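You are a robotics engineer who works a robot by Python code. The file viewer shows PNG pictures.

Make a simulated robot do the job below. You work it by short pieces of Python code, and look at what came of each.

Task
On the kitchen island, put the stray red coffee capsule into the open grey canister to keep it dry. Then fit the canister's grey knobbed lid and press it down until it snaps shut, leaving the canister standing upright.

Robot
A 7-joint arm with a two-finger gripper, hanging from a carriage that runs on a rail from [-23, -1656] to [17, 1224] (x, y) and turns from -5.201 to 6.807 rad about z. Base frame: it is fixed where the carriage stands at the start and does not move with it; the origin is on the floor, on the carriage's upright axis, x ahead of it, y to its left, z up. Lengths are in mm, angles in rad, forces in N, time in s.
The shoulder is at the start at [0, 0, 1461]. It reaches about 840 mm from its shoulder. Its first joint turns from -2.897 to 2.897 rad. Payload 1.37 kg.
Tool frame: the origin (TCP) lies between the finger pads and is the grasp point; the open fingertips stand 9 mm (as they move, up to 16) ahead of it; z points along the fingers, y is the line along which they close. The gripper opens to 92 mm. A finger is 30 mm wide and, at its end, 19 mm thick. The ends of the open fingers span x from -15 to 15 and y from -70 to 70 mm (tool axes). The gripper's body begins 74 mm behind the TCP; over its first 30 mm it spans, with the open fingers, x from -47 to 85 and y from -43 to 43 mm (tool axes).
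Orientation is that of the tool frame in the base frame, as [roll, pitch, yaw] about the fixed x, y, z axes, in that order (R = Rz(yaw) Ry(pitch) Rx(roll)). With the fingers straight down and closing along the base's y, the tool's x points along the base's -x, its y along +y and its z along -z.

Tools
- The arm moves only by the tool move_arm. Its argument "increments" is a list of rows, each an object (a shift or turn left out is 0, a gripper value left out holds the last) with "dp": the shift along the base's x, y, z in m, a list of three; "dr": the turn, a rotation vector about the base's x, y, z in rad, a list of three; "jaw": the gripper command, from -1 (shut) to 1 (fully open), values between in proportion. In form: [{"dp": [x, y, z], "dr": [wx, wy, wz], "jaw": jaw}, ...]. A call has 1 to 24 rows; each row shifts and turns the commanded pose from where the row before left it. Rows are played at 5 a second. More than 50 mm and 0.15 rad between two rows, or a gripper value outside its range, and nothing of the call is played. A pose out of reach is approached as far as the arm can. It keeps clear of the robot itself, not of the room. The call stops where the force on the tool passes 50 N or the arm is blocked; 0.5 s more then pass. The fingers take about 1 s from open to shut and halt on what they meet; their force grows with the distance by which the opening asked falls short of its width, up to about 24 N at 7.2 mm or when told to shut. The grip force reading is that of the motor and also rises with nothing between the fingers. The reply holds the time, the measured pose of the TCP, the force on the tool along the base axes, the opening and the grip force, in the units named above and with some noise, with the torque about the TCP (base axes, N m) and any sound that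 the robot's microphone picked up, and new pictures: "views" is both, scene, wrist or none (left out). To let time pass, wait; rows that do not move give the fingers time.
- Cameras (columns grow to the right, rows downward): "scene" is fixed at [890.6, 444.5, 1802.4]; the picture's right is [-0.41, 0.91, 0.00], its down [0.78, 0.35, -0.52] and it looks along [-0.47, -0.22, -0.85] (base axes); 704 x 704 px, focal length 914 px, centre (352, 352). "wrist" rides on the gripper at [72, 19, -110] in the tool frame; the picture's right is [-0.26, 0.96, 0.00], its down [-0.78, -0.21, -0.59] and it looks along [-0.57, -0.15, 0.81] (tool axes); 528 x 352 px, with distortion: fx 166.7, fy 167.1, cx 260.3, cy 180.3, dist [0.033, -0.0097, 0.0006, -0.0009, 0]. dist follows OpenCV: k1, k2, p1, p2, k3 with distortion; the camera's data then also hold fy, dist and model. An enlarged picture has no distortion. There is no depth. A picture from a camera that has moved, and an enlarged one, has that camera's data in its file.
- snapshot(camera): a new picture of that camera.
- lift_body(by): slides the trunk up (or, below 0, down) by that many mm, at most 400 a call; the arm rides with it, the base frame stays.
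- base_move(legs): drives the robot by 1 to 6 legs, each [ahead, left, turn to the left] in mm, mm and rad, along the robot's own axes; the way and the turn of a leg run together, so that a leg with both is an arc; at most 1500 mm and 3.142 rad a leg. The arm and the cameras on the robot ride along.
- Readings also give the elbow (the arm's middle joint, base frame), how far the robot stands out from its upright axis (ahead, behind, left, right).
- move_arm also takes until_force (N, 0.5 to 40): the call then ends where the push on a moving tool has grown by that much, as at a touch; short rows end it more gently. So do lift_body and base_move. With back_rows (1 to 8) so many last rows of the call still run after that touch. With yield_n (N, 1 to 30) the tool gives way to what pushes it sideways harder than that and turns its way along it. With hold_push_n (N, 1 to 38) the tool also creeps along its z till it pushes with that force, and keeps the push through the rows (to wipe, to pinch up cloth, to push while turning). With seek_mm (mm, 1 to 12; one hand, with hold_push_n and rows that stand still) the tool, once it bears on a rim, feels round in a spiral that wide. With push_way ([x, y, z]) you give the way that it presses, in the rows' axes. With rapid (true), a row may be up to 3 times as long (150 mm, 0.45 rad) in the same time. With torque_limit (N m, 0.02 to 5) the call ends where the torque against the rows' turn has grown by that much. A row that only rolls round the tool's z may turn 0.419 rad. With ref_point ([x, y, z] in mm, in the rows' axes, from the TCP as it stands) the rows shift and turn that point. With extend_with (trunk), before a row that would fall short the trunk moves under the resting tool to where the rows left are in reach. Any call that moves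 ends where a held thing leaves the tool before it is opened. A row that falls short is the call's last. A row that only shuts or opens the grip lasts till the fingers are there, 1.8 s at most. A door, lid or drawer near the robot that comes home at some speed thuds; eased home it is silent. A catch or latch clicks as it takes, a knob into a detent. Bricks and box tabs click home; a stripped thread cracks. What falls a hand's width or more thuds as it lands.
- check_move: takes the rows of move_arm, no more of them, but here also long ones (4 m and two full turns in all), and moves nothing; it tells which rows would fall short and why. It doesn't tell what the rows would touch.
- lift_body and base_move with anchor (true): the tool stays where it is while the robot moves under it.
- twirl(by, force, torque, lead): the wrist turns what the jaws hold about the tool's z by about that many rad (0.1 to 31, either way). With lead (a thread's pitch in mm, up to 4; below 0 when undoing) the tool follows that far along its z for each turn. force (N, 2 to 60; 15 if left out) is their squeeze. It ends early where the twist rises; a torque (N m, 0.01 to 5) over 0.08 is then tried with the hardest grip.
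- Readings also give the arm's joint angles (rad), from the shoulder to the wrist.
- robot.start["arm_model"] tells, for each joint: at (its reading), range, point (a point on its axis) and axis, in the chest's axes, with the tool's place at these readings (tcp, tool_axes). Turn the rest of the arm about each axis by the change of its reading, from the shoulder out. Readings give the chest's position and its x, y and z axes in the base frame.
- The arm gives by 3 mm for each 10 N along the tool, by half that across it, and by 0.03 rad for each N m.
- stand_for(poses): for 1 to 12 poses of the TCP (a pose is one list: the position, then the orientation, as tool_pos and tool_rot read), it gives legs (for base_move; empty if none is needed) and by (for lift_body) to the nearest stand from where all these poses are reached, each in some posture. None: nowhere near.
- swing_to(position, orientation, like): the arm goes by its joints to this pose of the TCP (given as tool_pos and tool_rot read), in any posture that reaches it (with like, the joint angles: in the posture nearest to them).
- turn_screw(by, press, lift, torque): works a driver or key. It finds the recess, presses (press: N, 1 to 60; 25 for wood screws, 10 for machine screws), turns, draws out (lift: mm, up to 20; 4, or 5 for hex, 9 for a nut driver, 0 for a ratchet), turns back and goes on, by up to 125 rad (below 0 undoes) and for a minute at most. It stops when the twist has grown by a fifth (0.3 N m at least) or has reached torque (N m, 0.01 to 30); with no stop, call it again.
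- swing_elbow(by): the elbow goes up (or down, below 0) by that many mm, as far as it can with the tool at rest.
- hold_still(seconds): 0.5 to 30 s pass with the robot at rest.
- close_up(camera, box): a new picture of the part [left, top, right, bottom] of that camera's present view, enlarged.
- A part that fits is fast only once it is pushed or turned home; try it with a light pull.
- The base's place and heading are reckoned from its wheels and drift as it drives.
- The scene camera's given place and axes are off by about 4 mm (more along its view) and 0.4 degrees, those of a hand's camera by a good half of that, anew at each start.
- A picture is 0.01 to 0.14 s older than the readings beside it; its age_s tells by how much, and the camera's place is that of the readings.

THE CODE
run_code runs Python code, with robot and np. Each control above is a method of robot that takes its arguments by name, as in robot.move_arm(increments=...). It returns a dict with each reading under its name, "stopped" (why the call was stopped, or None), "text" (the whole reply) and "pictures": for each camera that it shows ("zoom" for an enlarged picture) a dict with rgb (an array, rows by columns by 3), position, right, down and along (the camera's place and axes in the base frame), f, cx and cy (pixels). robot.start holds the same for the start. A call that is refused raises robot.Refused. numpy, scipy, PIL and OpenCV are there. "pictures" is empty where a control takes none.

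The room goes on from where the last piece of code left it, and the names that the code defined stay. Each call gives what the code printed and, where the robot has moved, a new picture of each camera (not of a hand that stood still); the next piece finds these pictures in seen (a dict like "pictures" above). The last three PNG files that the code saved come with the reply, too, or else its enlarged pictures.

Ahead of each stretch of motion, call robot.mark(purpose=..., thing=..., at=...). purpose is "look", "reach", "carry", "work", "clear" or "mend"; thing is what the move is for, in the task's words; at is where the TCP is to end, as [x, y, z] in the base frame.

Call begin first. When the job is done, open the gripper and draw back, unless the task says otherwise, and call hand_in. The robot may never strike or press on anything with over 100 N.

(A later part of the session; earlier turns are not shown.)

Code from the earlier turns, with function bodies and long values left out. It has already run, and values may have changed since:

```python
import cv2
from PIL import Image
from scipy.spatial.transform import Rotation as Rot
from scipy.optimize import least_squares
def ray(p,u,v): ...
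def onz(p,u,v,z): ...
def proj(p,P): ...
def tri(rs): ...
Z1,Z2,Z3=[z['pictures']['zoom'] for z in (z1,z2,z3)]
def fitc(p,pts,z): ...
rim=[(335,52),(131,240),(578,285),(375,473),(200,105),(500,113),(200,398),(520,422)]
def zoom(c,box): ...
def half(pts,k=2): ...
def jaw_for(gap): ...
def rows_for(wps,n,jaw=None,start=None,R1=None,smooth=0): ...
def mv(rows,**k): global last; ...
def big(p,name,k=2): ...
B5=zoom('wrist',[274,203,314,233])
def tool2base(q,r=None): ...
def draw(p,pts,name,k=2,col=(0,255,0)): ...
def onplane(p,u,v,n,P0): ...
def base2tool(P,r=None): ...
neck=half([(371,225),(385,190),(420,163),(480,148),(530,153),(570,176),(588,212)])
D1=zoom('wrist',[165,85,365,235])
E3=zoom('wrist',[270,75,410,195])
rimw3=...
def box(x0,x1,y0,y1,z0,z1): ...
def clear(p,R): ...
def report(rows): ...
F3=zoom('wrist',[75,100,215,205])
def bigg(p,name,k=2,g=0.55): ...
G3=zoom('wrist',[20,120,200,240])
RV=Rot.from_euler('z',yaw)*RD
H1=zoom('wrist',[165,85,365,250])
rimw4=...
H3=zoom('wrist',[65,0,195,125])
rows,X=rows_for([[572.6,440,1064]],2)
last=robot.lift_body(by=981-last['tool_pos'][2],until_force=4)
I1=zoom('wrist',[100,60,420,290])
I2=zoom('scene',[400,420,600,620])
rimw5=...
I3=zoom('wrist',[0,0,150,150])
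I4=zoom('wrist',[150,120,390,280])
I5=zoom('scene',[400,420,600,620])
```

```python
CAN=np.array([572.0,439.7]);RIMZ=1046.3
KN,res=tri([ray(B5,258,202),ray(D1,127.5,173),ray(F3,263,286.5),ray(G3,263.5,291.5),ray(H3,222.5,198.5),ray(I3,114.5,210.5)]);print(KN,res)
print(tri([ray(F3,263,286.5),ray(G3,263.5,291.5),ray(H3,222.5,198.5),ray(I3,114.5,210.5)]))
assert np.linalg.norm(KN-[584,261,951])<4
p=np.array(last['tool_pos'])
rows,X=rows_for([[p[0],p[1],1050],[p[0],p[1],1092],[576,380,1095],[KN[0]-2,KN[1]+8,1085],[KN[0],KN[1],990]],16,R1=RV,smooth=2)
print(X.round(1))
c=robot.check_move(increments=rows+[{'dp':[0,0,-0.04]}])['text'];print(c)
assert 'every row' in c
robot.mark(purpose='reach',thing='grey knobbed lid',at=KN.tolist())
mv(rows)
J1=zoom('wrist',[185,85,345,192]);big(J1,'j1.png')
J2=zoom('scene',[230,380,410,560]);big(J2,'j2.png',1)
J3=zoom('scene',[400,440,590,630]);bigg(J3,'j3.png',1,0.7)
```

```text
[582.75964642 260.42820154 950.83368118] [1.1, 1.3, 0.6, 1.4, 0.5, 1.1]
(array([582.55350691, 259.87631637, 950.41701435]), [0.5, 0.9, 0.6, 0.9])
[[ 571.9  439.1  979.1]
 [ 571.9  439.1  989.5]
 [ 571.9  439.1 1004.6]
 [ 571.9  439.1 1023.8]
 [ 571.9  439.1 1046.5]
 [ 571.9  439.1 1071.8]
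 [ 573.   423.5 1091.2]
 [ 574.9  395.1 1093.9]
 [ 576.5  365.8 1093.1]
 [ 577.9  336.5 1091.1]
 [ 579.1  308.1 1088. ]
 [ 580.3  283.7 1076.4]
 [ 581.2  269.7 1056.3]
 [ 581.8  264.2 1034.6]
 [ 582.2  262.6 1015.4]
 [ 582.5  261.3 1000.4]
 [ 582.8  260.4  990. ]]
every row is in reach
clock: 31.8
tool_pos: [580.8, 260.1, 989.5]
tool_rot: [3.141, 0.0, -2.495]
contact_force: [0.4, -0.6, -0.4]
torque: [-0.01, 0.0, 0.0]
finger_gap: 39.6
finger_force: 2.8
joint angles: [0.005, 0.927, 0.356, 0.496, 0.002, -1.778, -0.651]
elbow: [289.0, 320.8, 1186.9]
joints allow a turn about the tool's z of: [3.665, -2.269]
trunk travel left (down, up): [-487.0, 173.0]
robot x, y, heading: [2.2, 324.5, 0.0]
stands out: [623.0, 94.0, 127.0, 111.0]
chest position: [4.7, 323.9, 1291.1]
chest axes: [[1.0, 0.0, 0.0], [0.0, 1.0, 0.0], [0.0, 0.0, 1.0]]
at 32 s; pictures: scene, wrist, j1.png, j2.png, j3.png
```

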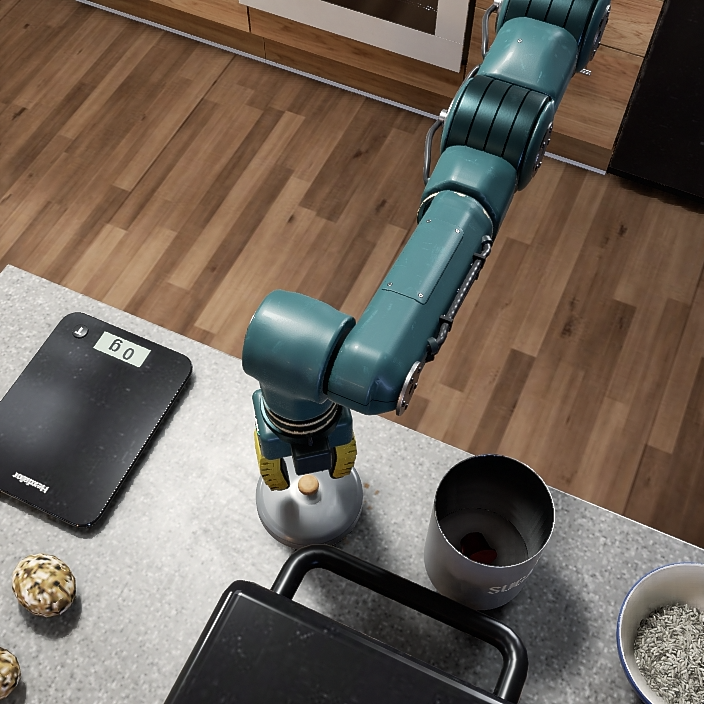

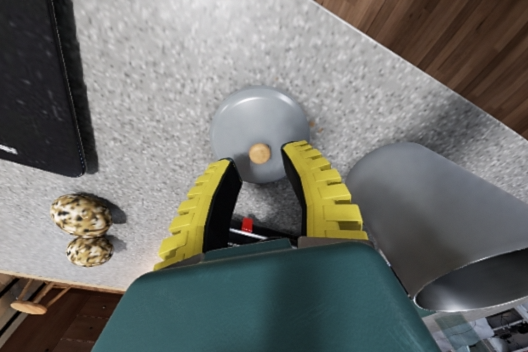

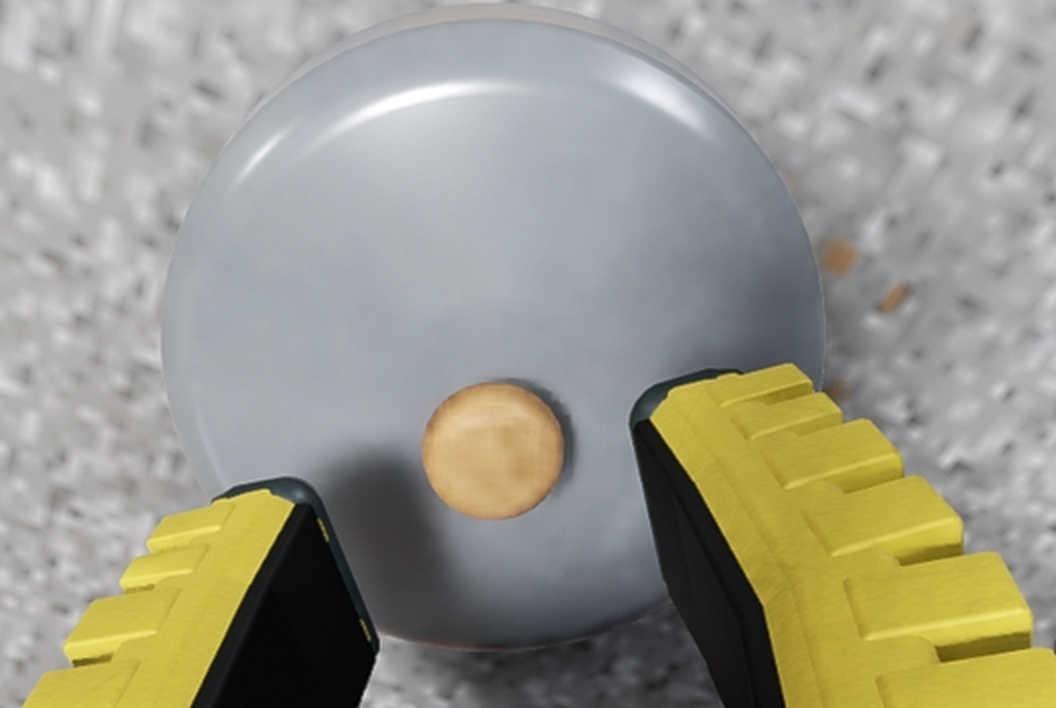

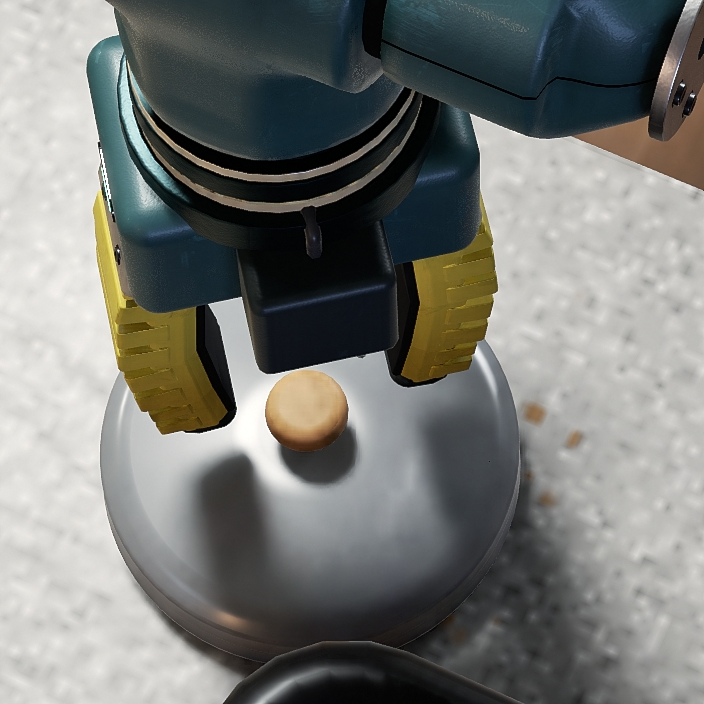

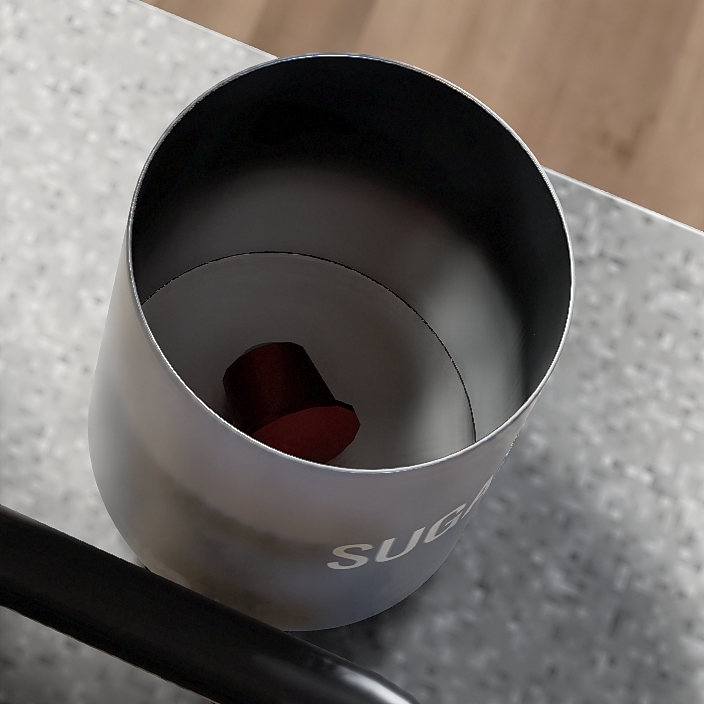

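```python
CAN=CAN+[0.3,-0.7]
for z in (949,951,953):
    k=onz(J1,494/2,451/2,z);print(z,k.round(1),base2tool(k).round(1),np.linalg.norm(onz(J1,423/2,451/2,z)-onz(J1,565/2,451/2,z)).round(2))
print(tri([ray(J1,247,225.5),ray(G3,263.5,291.5),ray(I3,114.5,210.5),ray(B5,258,202)]))
lidw4=half([(205,497),(175,425),(162,340),(172,250),(205,170),(260,100),(330,53),(410,25),(490,18),(580,30),(660,62),(730,112),(785,185),(818,265),(826,340),(620,630),(560,645),(500,650),(440,648),(390,639)])
for z in (922,924,926,928,930):
    c,e=fitc(J1,lidw4,z);print(z,c,e,base2tool([c[0],c[1],z]).round(1))
neckF=half([(513,500),(525,488),(545,484),(570,489),(590,500),(599,515)])
neckG=half([(524,491),(535,482),(560,479),(590,484),(612,494),(624,508)])
for z in (936,938,940): print(z,fitc(F3,neckF,z),fitc(G3,neckG,z),fitc(B5,neck,z))
n=Rot.from_euler('xyz',last['tool_rot']).apply([1,0,0])
for u,v in half([(295,505),(650,418),(234,502),(712,381),(762,603),(795,363),(160,518)]):
    print(base2tool(onplane(J1,u,v,n,tool2base([15,0,0]))).round(1),base2tool(onplane(J1,u,v,n,tool2base([13.5,0,0]))).round(1))
print(robot.hold_still.__doc__)
```

```text
949 [583.9 261.5 949. ] [-3.3 -0.7 40.5] 21.58
951 [582.9 261.2 951. ] [-2.3 -0.4 38.5] 21.29
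953 [581.9 260.8 953. ] [-1.3 -0.2 36.5] 21.01
(array([582.26472382, 260.57203911, 951.37300817]), [0.6, 1.6, 0.7, 1.0])
922 [586.  262.2  56.9] 0.65 [-5.4 -1.5 67.5]
924 [585.1 261.9  56.2] 0.64 [-4.5 -1.2 65.5]
926 [584.3 261.5  55.6] 0.64 [-3.6 -1.  63.5]
928 [583.5 261.2  55. ] 0.63 [-2.8 -0.8 61.5]
930 [582.6 260.9  54.3] 0.62 [-1.9 -0.5 59.5]
936 (array([585.9, 259.2,   5.9]), np.float64(0.22)) (array([584.2, 259.8,   5.8]), np.float64(0.16)) (array([587. , 260.8,   5.9]), np.float64(0.06))
938 (array([583.2, 260. ,   5.8]), np.float64(0.22)) (array([580.4, 261.2,   5.7]), np.float64(0.16)) (array([584.8, 260.8,   5.8]), np.float64(0.06))
940 (array([580.6, 260.8,   5.8]), np.float64(0.22)) (array([576.6, 262.6,   5.5]), np.float64(0.15)) (array([582.6, 260.8,   5.8]), np.float64(0.06))
[ 15.  -20.    2.3] [ 13.5 -21.    5.3]
[15.  22.3  2.2] [13.5 22.3  5.2]
[ 15.  -28.6   7. ] [ 13.5 -29.9  10.1]
[15.  30.1  7.6] [13.5 30.4 10.7]
[ 15.   27.3 -35.7] [ 13.5  27.5 -33.7]
[15.  39.4  6.9] [13.5 39.9 10. ]
[ 15.  -38.6   7.6] [ 13.5 -40.1  10.7]
None
at 32 s; pictures: none, as the robot has not moved
```

```python
KG=np.array([583.1,260.5,951.0])
robot.mark(purpose='reach',thing='grey knobbed lid',at=KG.tolist())
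rows,X=rows_for([KG],5)
mv(rows,until_force=3)
if last['stopped'] is None:
    mv([{'jaw':-1}])
K1=zoom('wrist',[175,90,345,215]);big(K1,'k1.png')
K2=zoom('scene',[230,390,410,570]);big(K2,'k2.png',1)
lastK=last
```

```text
clock: 33.7
tool_pos: [585.8, 262.4, 955.1]
tool_rot: [3.141, 0.0, -2.495]
contact_force: [0.8, 0.0, 0.5]
torque: [-0.01, 0.03, -0.01]
finger_gap: 39.6
finger_force: 2.9
joint angles: [0.005, 0.979, 0.25, 0.435, 0.002, -1.662, -0.651]
elbow: [292.7, 319.7, 1184.4]
joints allow a turn about the tool's z of: [3.665, -2.269]
trunk travel left (down, up): [-490.0, 170.0]
robot x, y, heading: [2.2, 324.5, 0.0]
stands out: [628.0, 94.0, 127.0, 111.0]
chest position: [4.8, 323.9, 1291.1]
chest axes: [[1.0, 0.0, 0.0001], [0.0, 1.0, 0.0], [-0.0001, 0.0, 1.0]]
clock: 34.5
tool_pos: [585.8, 260.6, 952.5]
tool_rot: [3.141, 0.0, -2.495]
contact_force: [0.1, -0.9, 0.4]
mean force: [0.07, -0.04, -0.08]
torque: [-0.01, 0.01, -0.03]
finger_gap: 12.7
finger_force: 24.9
joint angles: [0.005, 0.976, 0.251, 0.436, 0.002, -1.662, -0.651]
elbow: [293.0, 318.9, 1184.9]
joints allow a turn about the tool's z of: [3.665, -2.269]
trunk travel left (down, up): [-490.0, 170.0]
robot x, y, heading: [2.2, 324.5, 0.0]
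stands out: [628.0, 94.0, 127.0, 111.0]
chest position: [4.7, 323.9, 1291.1]
chest axes: [[1.0, 0.0, 0.0], [0.0, 1.0, 0.0], [0.0, 0.0, 1.0]]
at 34 s; pictures: scene, wrist, k1.png, k2.png
```

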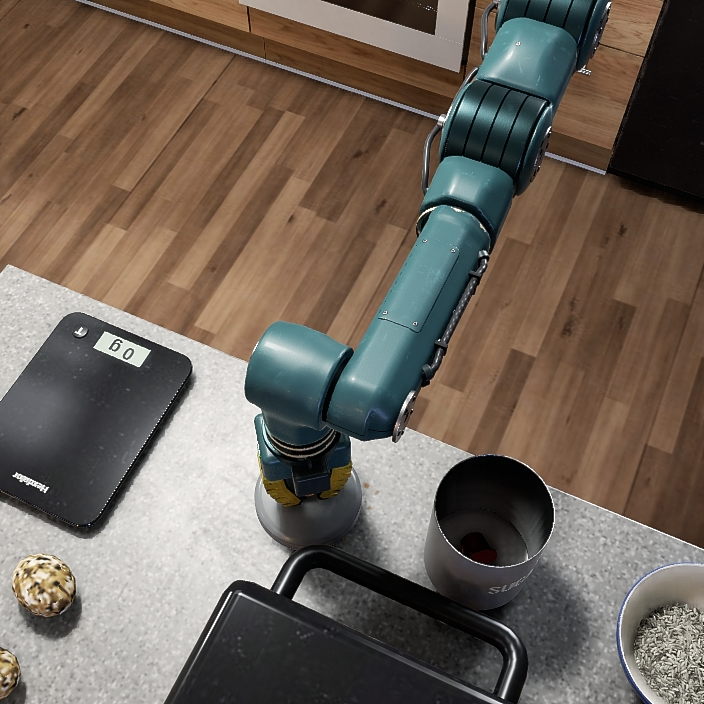

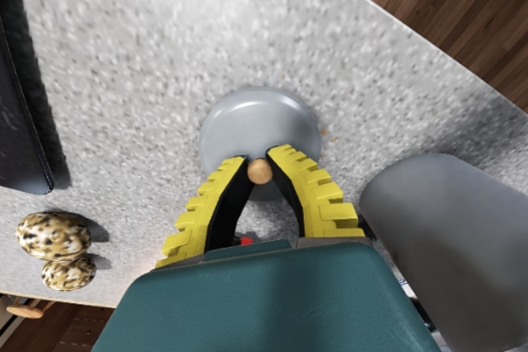

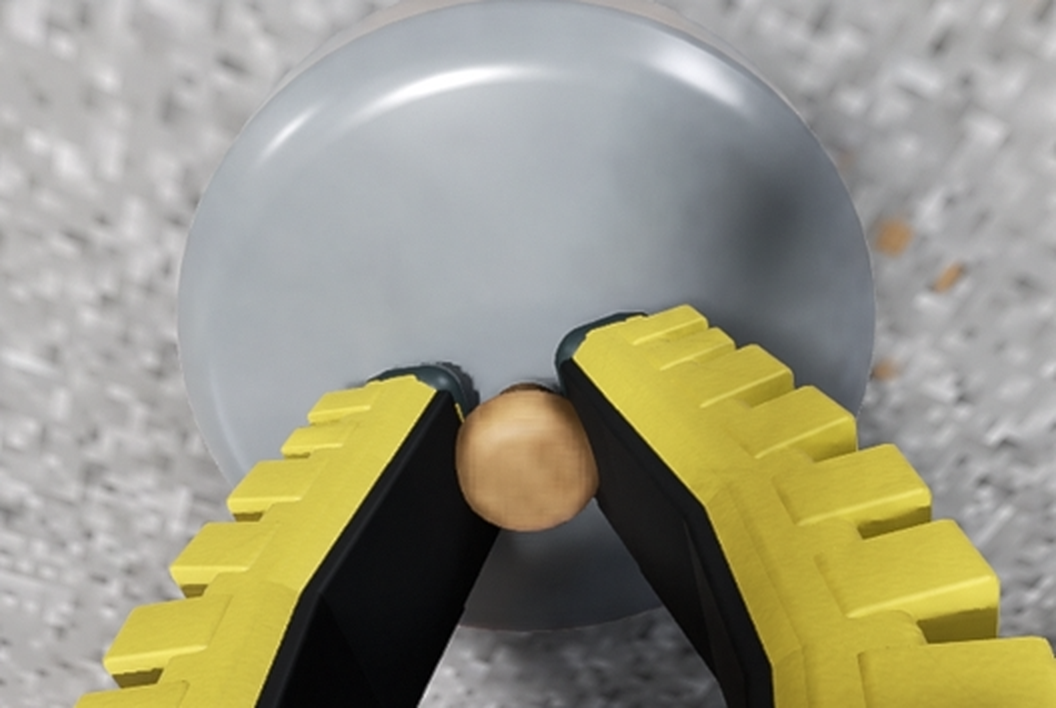

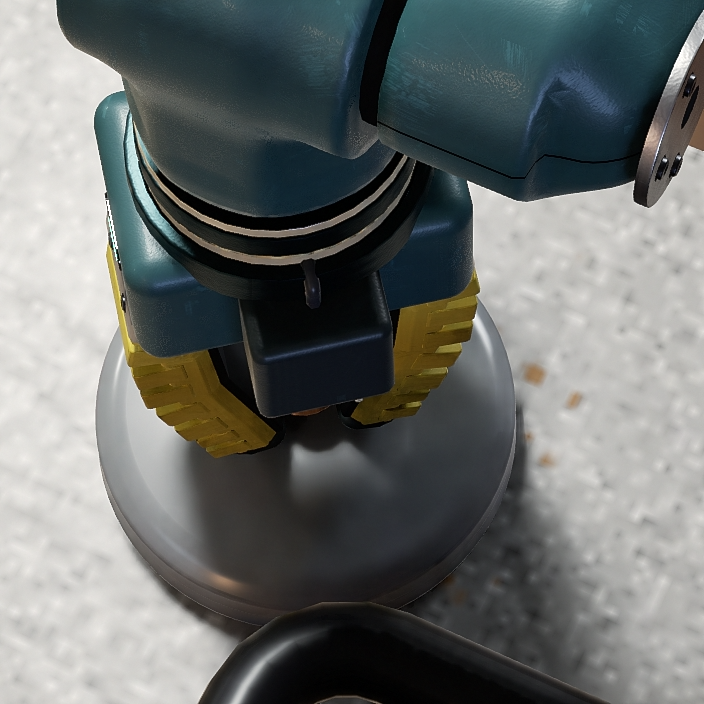

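```python
lidw5=half([(228,491),(195,425),(178,325),(188,250),(220,172),(270,100),(330,52),(410,16),(520,0),(620,10),(700,40),(770,88),(830,160),(865,240),(875,320),(865,400),(650,610),(590,626),(530,632),(470,628)])
for z in (924,926,928,930):
    c,e=fitc(K1,lidw5,z);print(z,c,e,base2tool([c[0],c[1],z]).round(1))
k=onz(K1,527/2,460/2,951.3);print(k,base2tool(k))
off=k[:2]-np.array(last['tool_pos'][:2]);print(off)
assert np.linalg.norm(off)<5
p=np.array(last['tool_pos']);tg=CAN-off
rows,X=rows_for([[p[0]-3,p[1],1050],[p[0]-5,p[1]+8,1120],[tg[0]+2,380,1118],[tg[0],tg[1],1103]],16,smooth=2)
print(X.round(1))
c=robot.check_move(increments=rows)['text'];print(c)
assert 'every row' in c
robot.mark(purpose='carry',thing='grey knobbed lid',at=[tg[0],tg[1],1080])
mv(rows)
L1=zoom('wrist',[175,65,345,215]);big(L1,'l1.png')
L2=zoom('scene',[400,430,600,630]);big(L2,'l2.png',1)
lastL=last
```

```text
924 [586.9 261.7  56.6] 1.16 [-1.5  0.2 28.5]
926 [585.9 261.3  55.8] 1.14 [-0.5  0.5 26.5]
928 [584.9 260.9  55. ] 1.12 [ 0.5  0.8 24.5]
930 [583.9 260.5  54.2] 1.11 [ 1.6  1.1 22.5]
[584.4262941  260.96472853 951.3       ] [0.87667322 1.1180106  1.2006628 ]
[-1.3737059   0.36472853]
[[ 585.8  260.6  952.5]
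 [ 585.5  260.6  962. ]
 [ 585.1  260.6  975.9]
 [ 584.5  260.6  993.4]
 [ 583.9  260.7 1014.1]
 [ 583.2  261.2 1037.2]
 [ 582.5  262.5 1062.2]
 [ 581.7  265.  1088.4]
 [ 580.5  279.2 1109.7]
 [ 579.2  304.3 1118.1]
 [ 578.   330.5 1118.9]
 [ 576.8  355.4 1117.8]
 [ 575.9  378.5 1115.9]
 [ 575.1  398.9 1112.7]
 [ 574.4  416.  1108.8]
 [ 574.   429.4 1105.4]
 [ 573.7  438.6 1103. ]]
every row is in reach
clock: 37.9
tool_pos: [575.7, 437.9, 1103.6]
tool_rot: [3.141, 0.0, -2.495]
contact_force: [0.1, 0.0, -0.4]
torque: [0.0, -0.03, 0.01]
finger_gap: 12.2
finger_force: 25.6
joint angles: [-0.302, 1.089, 0.422, 0.461, 0.0, -1.97, -0.342]
elbow: [288.8, 411.7, 1245.4]
joints allow a turn about the tool's z of: [3.316, -2.618]
trunk travel left (down, up): [-490.0, 170.0]
robot x, y, heading: [2.2, 324.5, 0.0]
stands out: [617.0, 94.0, 217.0, 94.0]
chest position: [4.7, 324.1, 1291.1]
chest axes: [[1.0, 0.0, 0.0], [0.0, 1.0, 0.0002], [0.0, -0.0002, 1.0]]
at 38 s; pictures: scene, wrist, l1.png, l2.png
```

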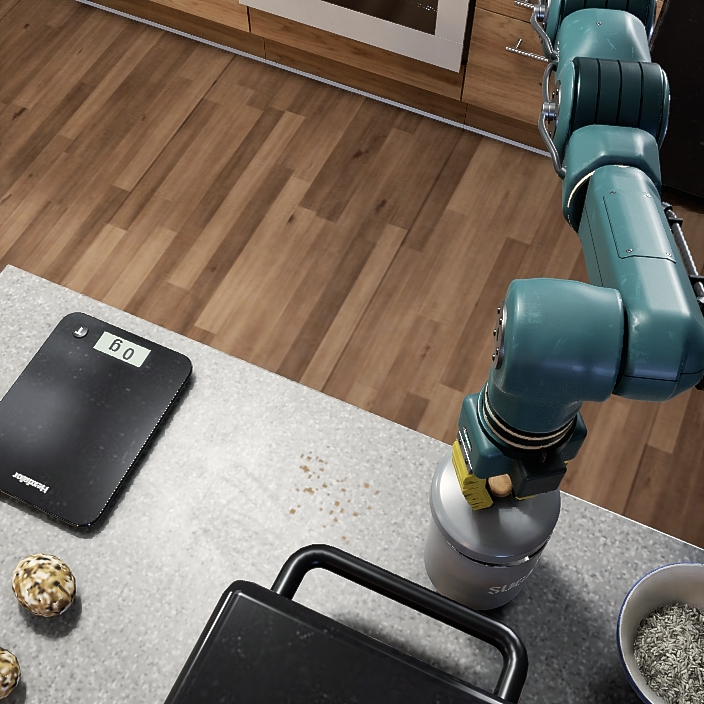

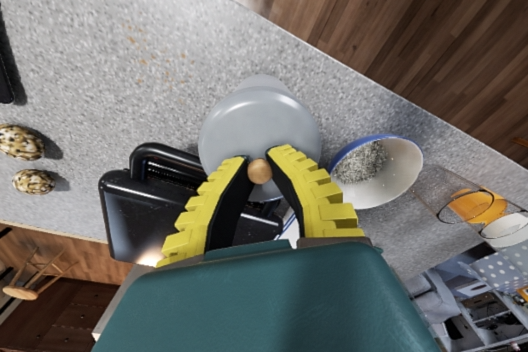

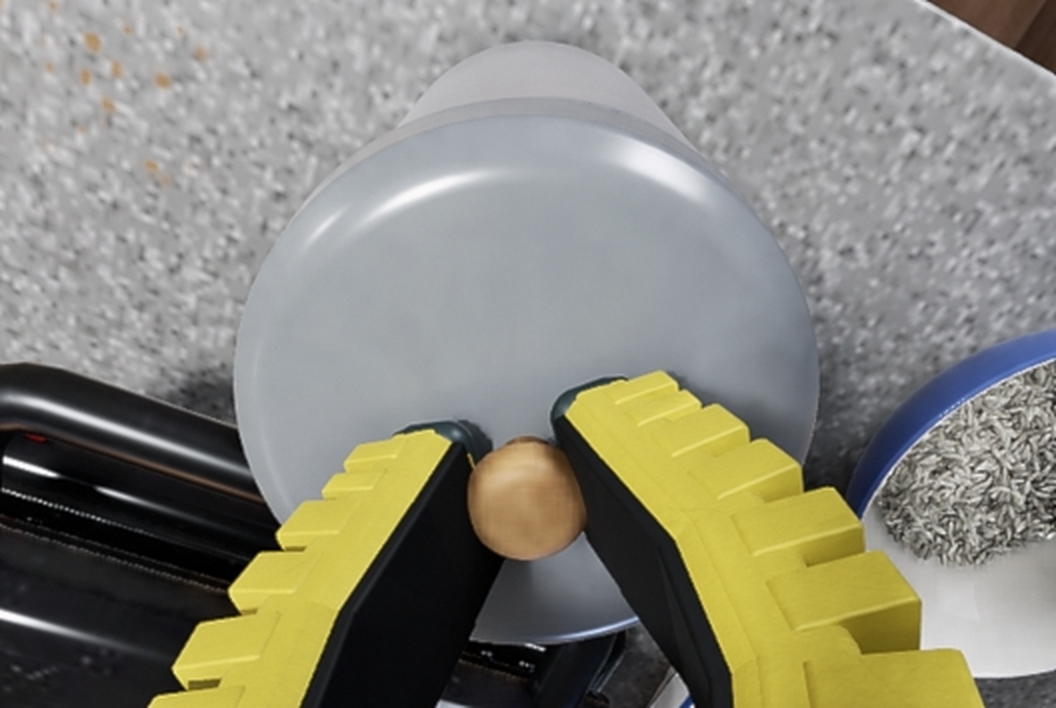

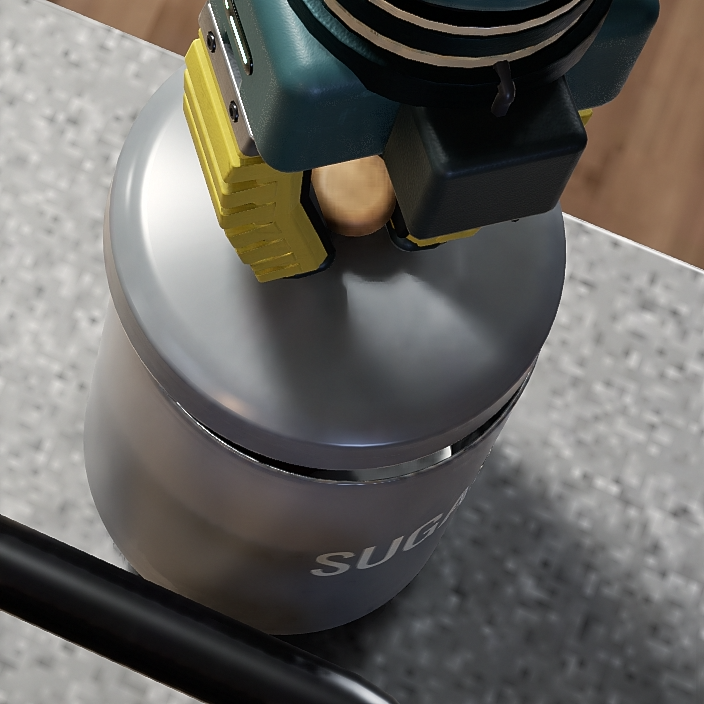

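```python
L3=zoom('wrist',[175,90,345,215])
im=cv2.resize(np.ascontiguousarray(L3['rgb']),None,fx=2,fy=2,interpolation=cv2.INTER_CUBIC)
for u,v in lidw5+[(527/2,460/2)]: cv2.circle(im,(int(u*2),int(v*2)),2,(255,0,0),-1)
Image.fromarray(im).save('l3.png')
L4=zoom('scene',[420,440,570,590]);bigg(L4,'l4.png',2,0.7)
L5=zoom('wrist',[210,66,310,126])
x=L5['rgb'].astype(float);x=np.clip((x-110)*2.6,0,255).astype(np.uint8)
Image.fromarray(x).resize((1056,708),Image.LANCZOS).save('l5.png')
print(L3['position'],L5['position'],L1['position'])
```

```text
[ 505.1  410.9 1212.8] [ 505.1  410.9 1212.8] [ 505.1  410.9 1212.8]
at 38 s; pictures: l3.png, l4.png, l5.png
```

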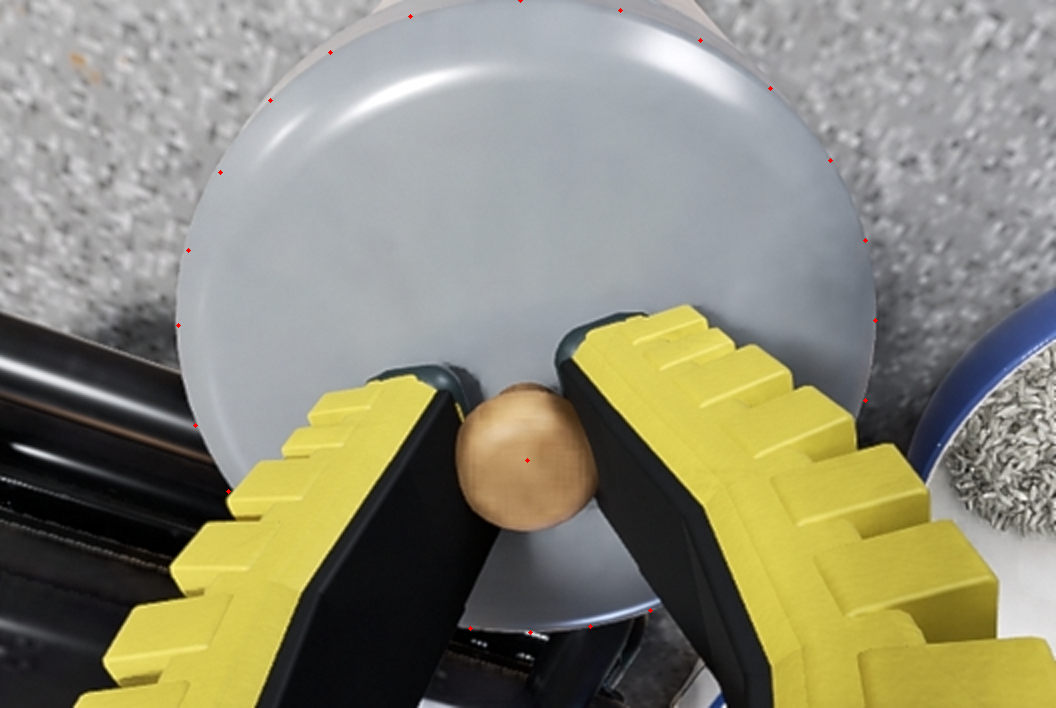

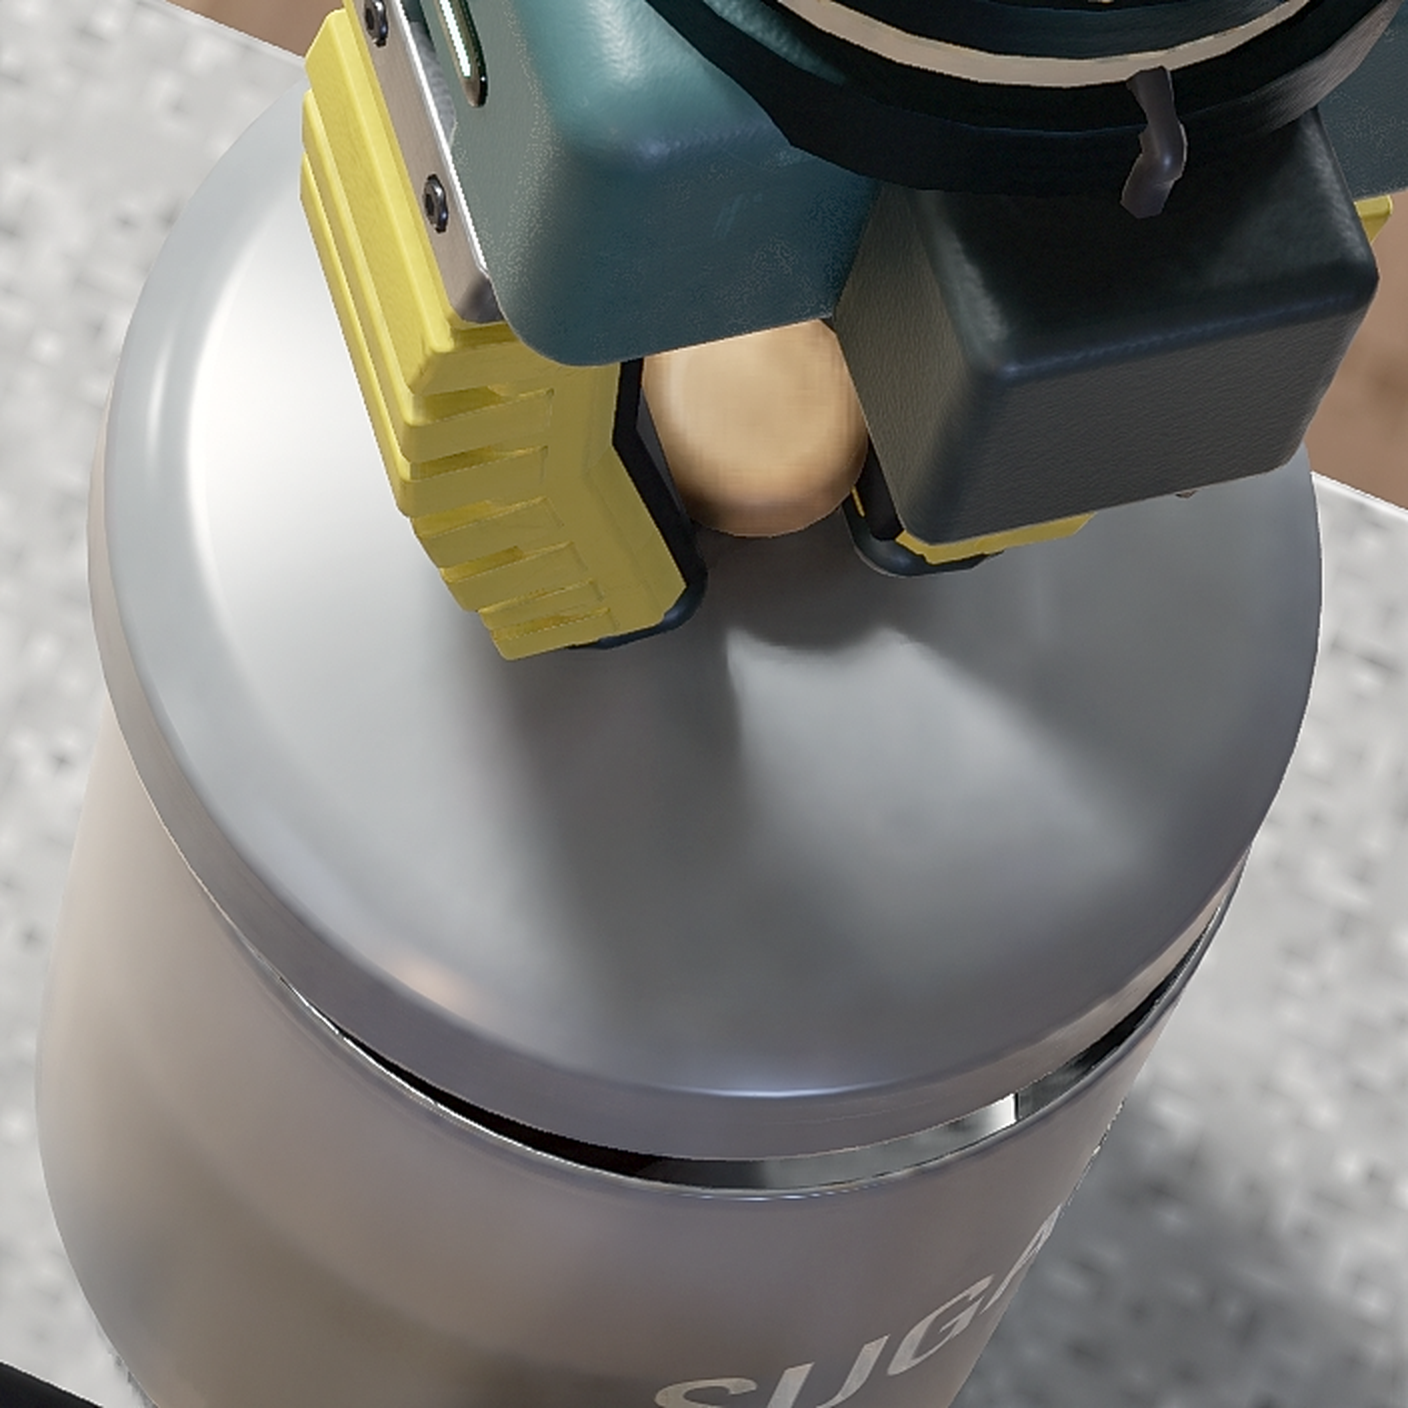

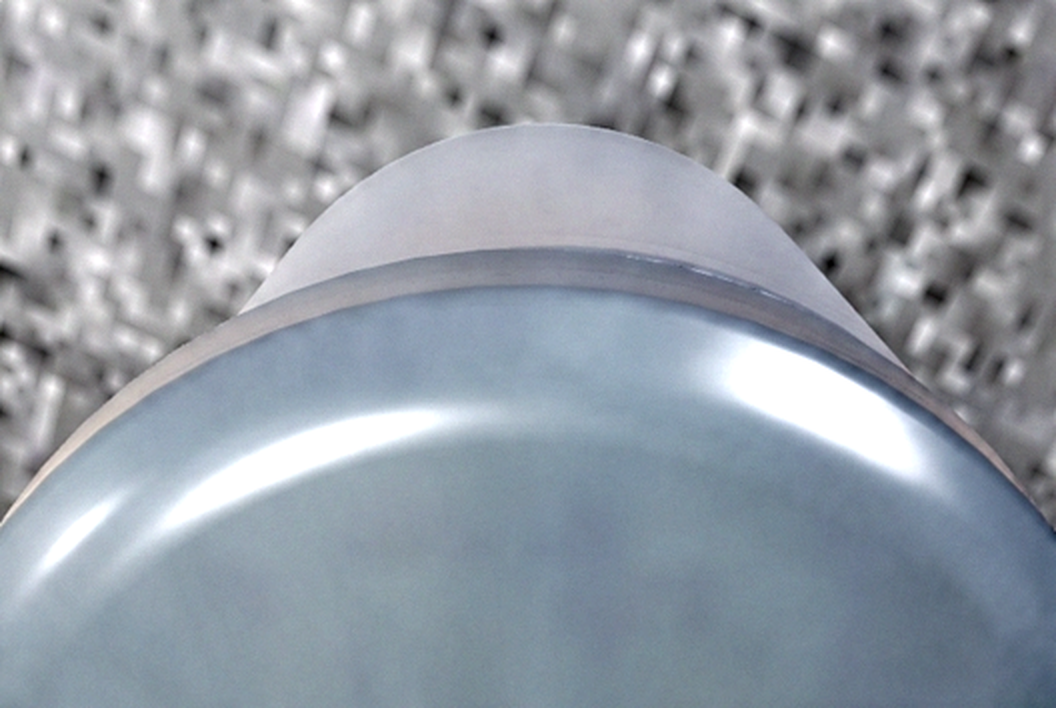

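```python
lb=half([(88,560),(100,680),(150,805),(200,885),(270,965),(350,1033),(450,1094),(550,1134),(650,1155),(760,1161),(860,1150),(950,1124),(1050,1076),(1130,1012),(1200,935)])
rm=half([(290,992),(350,1044),(450,1113),(550,1160),(650,1187),(760,1197),(860,1187),(950,1160),(1050,1107),(1130,1040),(1200,955)])
zl=last['tool_pos'][2]-40.5+0.3
print('scene lid',fitc(L4,lb,zl),fitc(L4,lb,zl+2),'rim',fitc(L4,rm,RIMZ))
print('scene rim first',fitc(Z2,rim,RIMZ))
print('knob scene',onz(L4,757/2,425/2,zl+39.3))
lw=half([(0,523),(60,448),(140,375),(240,315),(340,276),(440,254),(540,246),(640,253),(740,278),(840,325),(920,383),(1000,457)])
cb=half([(290,252),(330,205),(390,162),(460,134),(540,123),(620,131),(690,160),(750,200)])
print('wrist lid bottom',fitc(L5,lw,zl),'knob',onz(L3,527/2,460/2,zl+39.3),'canister base',fitc(L5,cb,912),fitc(L5,cb,914))
def fitr(p,pts,z,r):
    P=np.array([onz(p,u,v,z)[:2] for u,v in pts]);c0=fitc(p,pts,z)[0][:2]
    s=least_squares(lambda c:np.linalg.norm(P-c,axis=1)-r,c0);return s.x.round(1),np.abs(s.fun).max().round(2)
print(fitr(L5,lw,zl,54.6),fitr(L5,cb,913,52.6),fitr(L4,lb,zl,54.6),fitr(L4,rm,RIMZ,52.4))
```

```text
scene lid (array([567.1, 431.4,  55.1]), np.float64(0.28)) (array([568. , 431.4,  55. ]), np.float64(0.28)) rim (array([566.2, 435. ,  52. ]), np.float64(0.27))
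scene rim first (array([565.5, 435.8,  52.6]), np.float64(0.6))
knob scene [ 568.61389741  432.73547059 1102.7       ]
wrist lid bottom (array([573.5, 437.9,  55.5]), np.float64(0.25)) knob [ 571.8941036   437.32661263 1102.7       ] canister base (array([572. , 439.6,  52.2]), np.float64(0.15)) (array([571.6, 439.4,  51.8]), np.float64(0.15))
(array([572.6, 437.5]), np.float64(0.35)) (array([572.4, 439.8]), np.float64(0.23)) (array([567.7, 431.4]), np.float64(0.48)) (array([565.8, 434.8]), np.float64(0.25))
at 38 s; pictures: none, as the robot has not moved
```

```python
robot.mark(purpose='carry',thing='grey knobbed lid',at=[574,441.5,1080])
mv([{'dp':[-0.0007,0.002,-0.007]},{'dp':[-0.0003,0.0009,-0.005]}])
M1=zoom('scene',[420,440,570,590]);bigg(M1,'m1.png',2,0.7)
M2=zoom('wrist',[210,66,310,126])
x=M2['rgb'].astype(float);x=np.clip((x-110)*2.6,0,255).astype(np.uint8)
Image.fromarray(x).resize((1056,708),Image.LANCZOS).save('m2.png')
print(M2['position'])
```

```text
clock: 38.8
tool_pos: [572.3, 441.4, 1091.1]
tool_rot: [3.141, 0.0, -2.495]
contact_force: [0.4, 0.3, -0.3]
torque: [-0.01, 0.02, 0.0]
finger_gap: 12.2
finger_force: 25.5
joint angles: [-0.309, 1.052, 0.431, 0.475, 0.002, -1.958, -0.337]
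elbow: [282.7, 413.7, 1235.3]
joints allow a turn about the tool's z of: [3.316, -2.618]
trunk travel left (down, up): [-490.0, 170.0]
robot x, y, heading: [2.2, 324.5, 0.0]
stands out: [615.0, 94.0, 219.0, 94.0]
chest position: [4.7, 323.9, 1291.1]
chest axes: [[1.0, 0.0, 0.0], [0.0, 1.0, 0.0], [0.0, 0.0, 1.0]]
[ 502.5  414.1 1199.9]
at 39 s; pictures: scene, wrist, m1.png, m2.png
```

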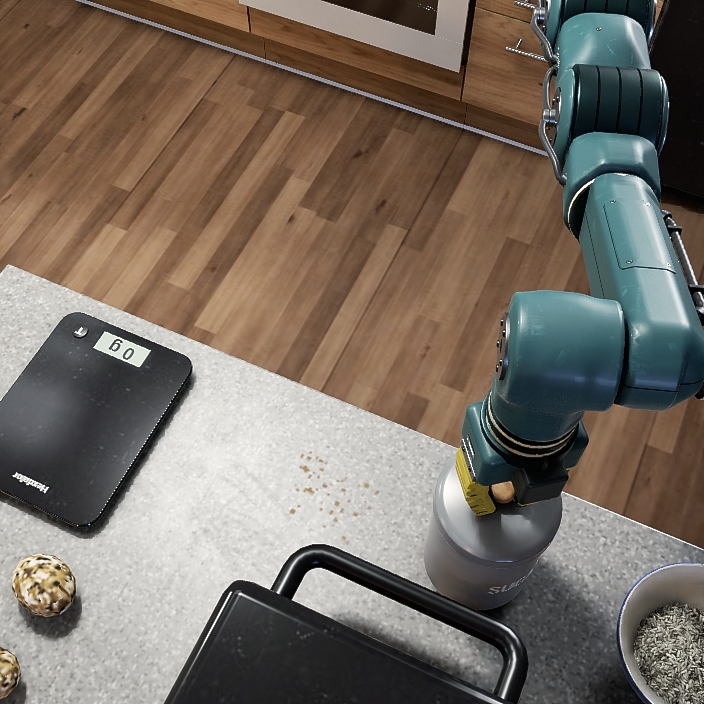

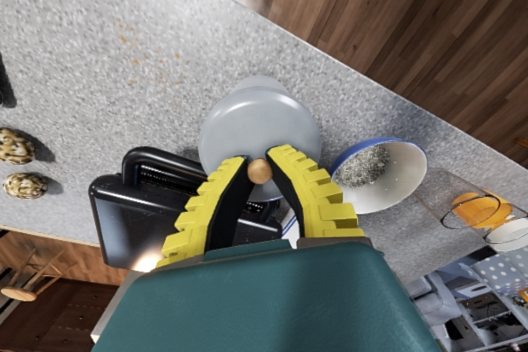

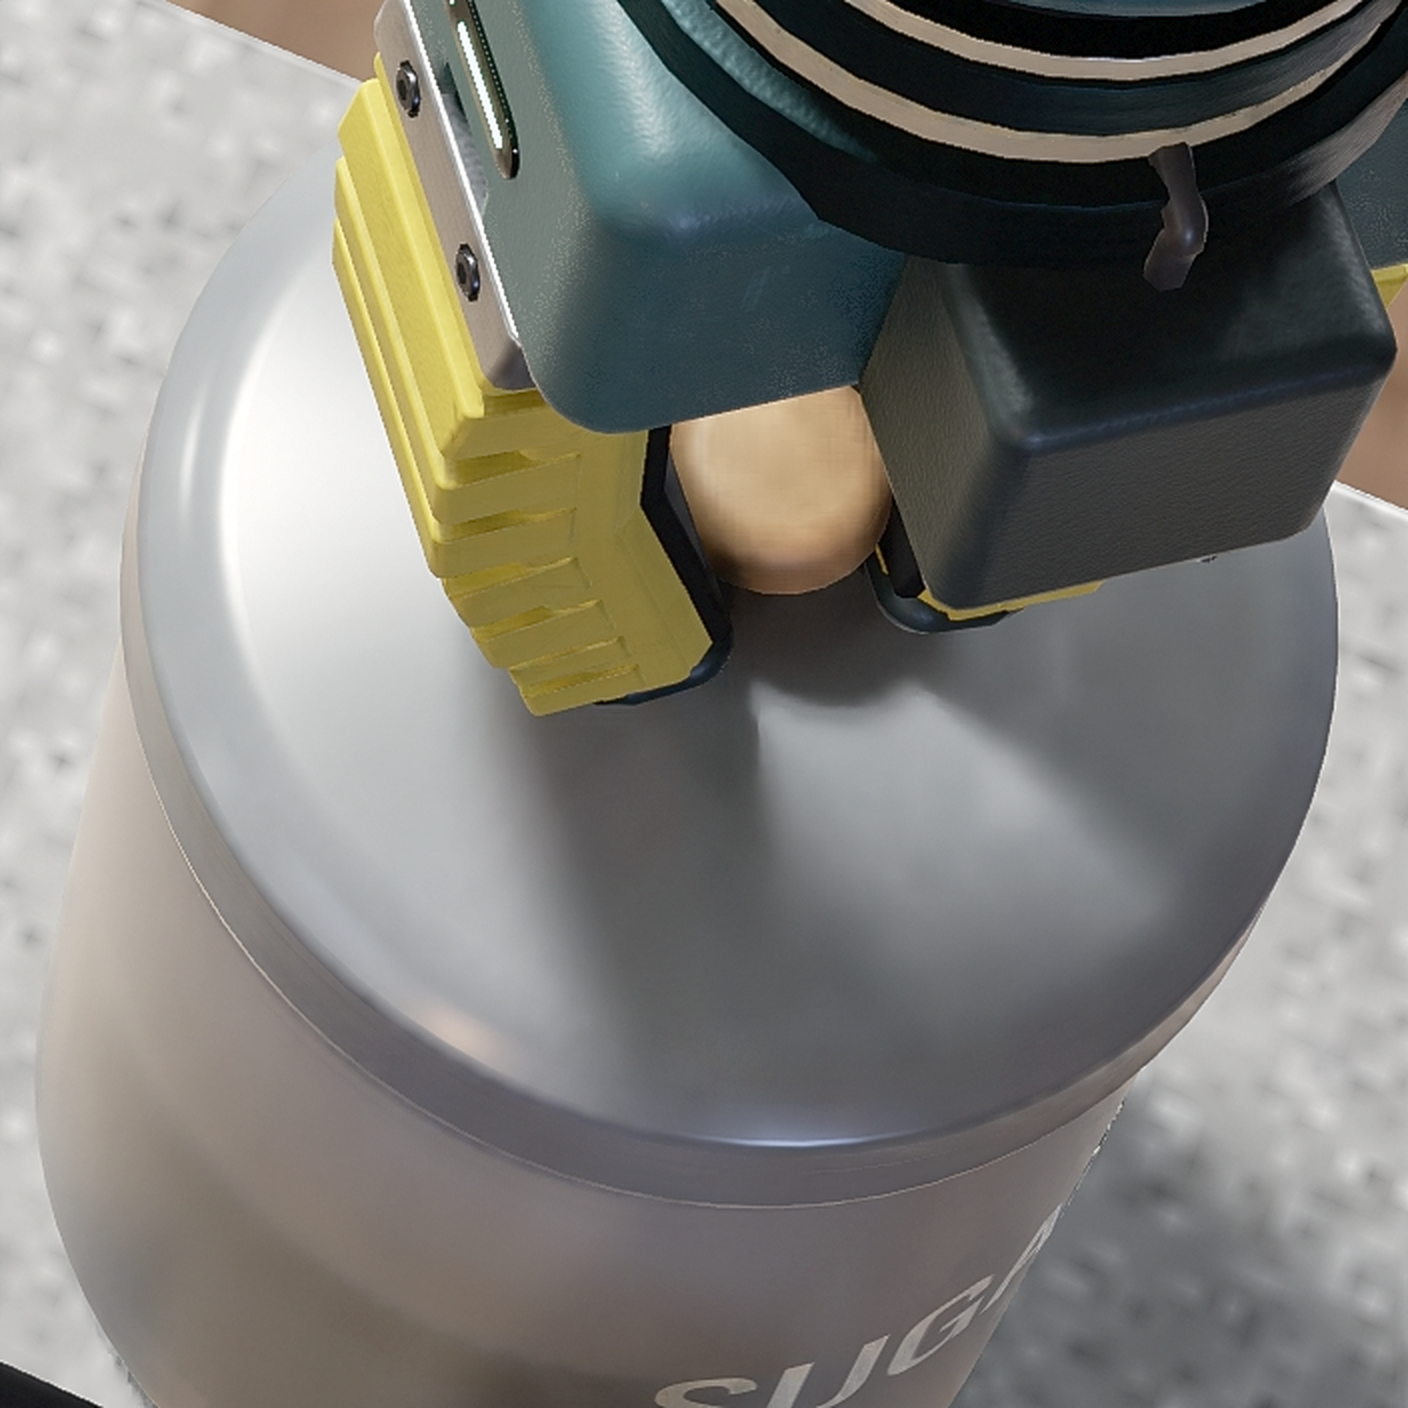

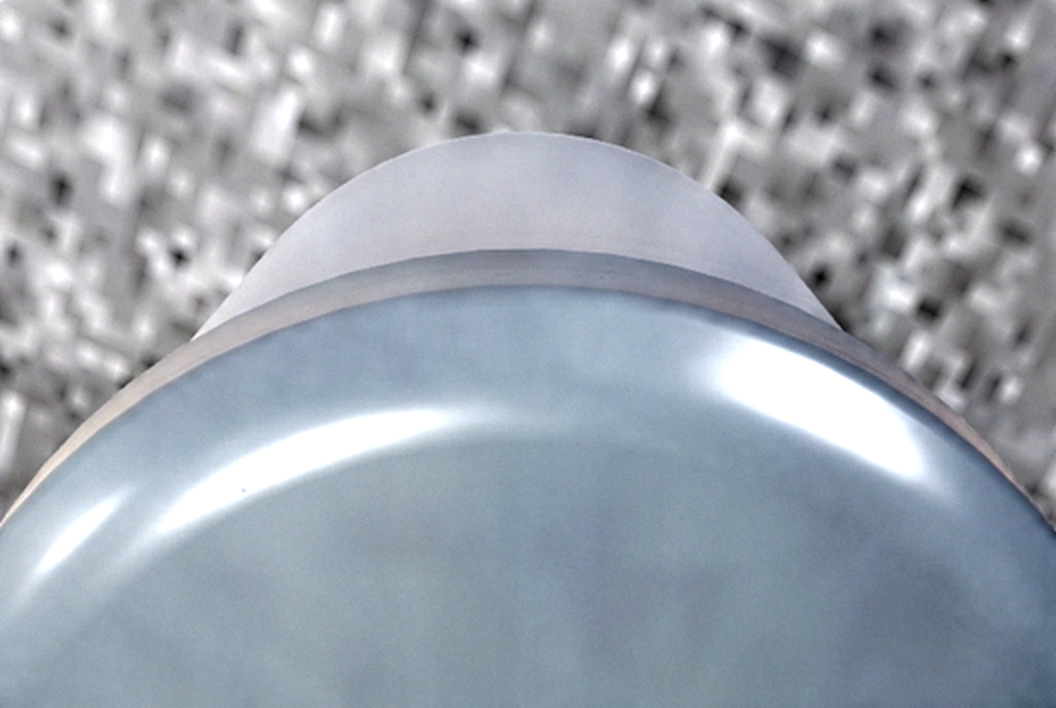

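```python
lb2=half([(120,610),(130,720),(165,822),(215,908),(280,989),(360,1065),(450,1127),(550,1173),(650,1198),(770,1207),(870,1198),(960,1174),(1050,1134),(1130,1079),(1200,1006)])
zl=last['tool_pos'][2]-40.2
print('scene lid',fitc(M1,lb2,zl),fitr(M1,lb2,zl,55))
lw2=half([(0,523),(60,448),(140,375),(240,315),(340,277),(440,256),(540,249),(640,257),(740,284),(840,328),(920,383),(1000,457)])
cb2=half([(275,243),(320,201),(380,163),(450,139),(520,131),(600,140),(670,167),(740,212)])
print('wrist lid',fitr(M2,lw2,zl,55),'base',fitr(M2,cb2,913,52.6))
# side silhouettes of the canister: tangent planes
def side(p,pts,c):
    out=[]
    for u,v in pts:
        o,d=ray(p,u,v);d2=d[:2]/np.linalg.norm(d[:2]);out.append(round(float(d2[0]*(c[1]-o[1])-d2[1]*(c[0]-o[0])),1))
    return out
c=fitr(M2,lw2,zl,55)[0]
print(side(M2,half([(200,331),(225,300),(836,322),(810,291)]),c))
```

```text
scene lid (array([565.6, 435. ,  55.1]), np.float64(0.36)) (array([565.7, 435. ]), np.float64(0.37))
wrist lid (array([570.6, 441.1]), np.float64(0.23)) base (array([571. , 440.7]), np.float64(0.11))
[52.9, 53.0, -52.1, -52.1]
at 39 s; pictures: none, as the robot has not moved
```

```python
robot.mark(purpose='work',thing='grey knobbed lid',at=[572.5,441.4,1072])
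mv([{'dp':[0,0,-0.002]}]*11,until_force=8)
N1=zoom('scene',[420,440,570,590]);bigg(N1,'n1.png',2,0.7)
N2=zoom('wrist',[175,90,345,215])
def ov(p,name):
    im=cv2.resize(np.ascontiguousarray(p['rgb']),None,fx=2,fy=2,interpolation=cv2.INTER_CUBIC)
    for u,v in lidw5+[(527/2,460/2)]: cv2.circle(im,(int(u*2),int(v*2)),2,(255,0,0),-1)
    Image.fromarray(im).save(name)
ov(N2,'n2.png')
```

```text
clock: 41.3
tool_pos: [571.4, 441.3, 1072.4]
tool_rot: [-3.139, 0.005, -2.495]
contact_force: [1.6, -0.1, 4.9]
torque: [-0.01, 0.0, 0.01]
finger_gap: 14.5
finger_force: 24.2
joint angles: [-0.309, 1.002, 0.468, 0.457, 0.0, -1.922, -0.337]
elbow: [279.6, 413.0, 1227.3]
joints allow a turn about the tool's z of: [3.316, -2.618]
trunk travel left (down, up): [-490.0, 170.0]
robot x, y, heading: [2.2, 324.5, 0.0]
stands out: [615.0, 94.0, 219.0, 94.0]
chest position: [5.0, 323.8, 1291.2]
chest axes: [[1.0, -0.0001, 0.0004], [0.0001, 1.0, -0.0001], [-0.0004, 0.0001, 1.0]]
at 41 s; pictures: scene, wrist, n1.png, n2.png
```

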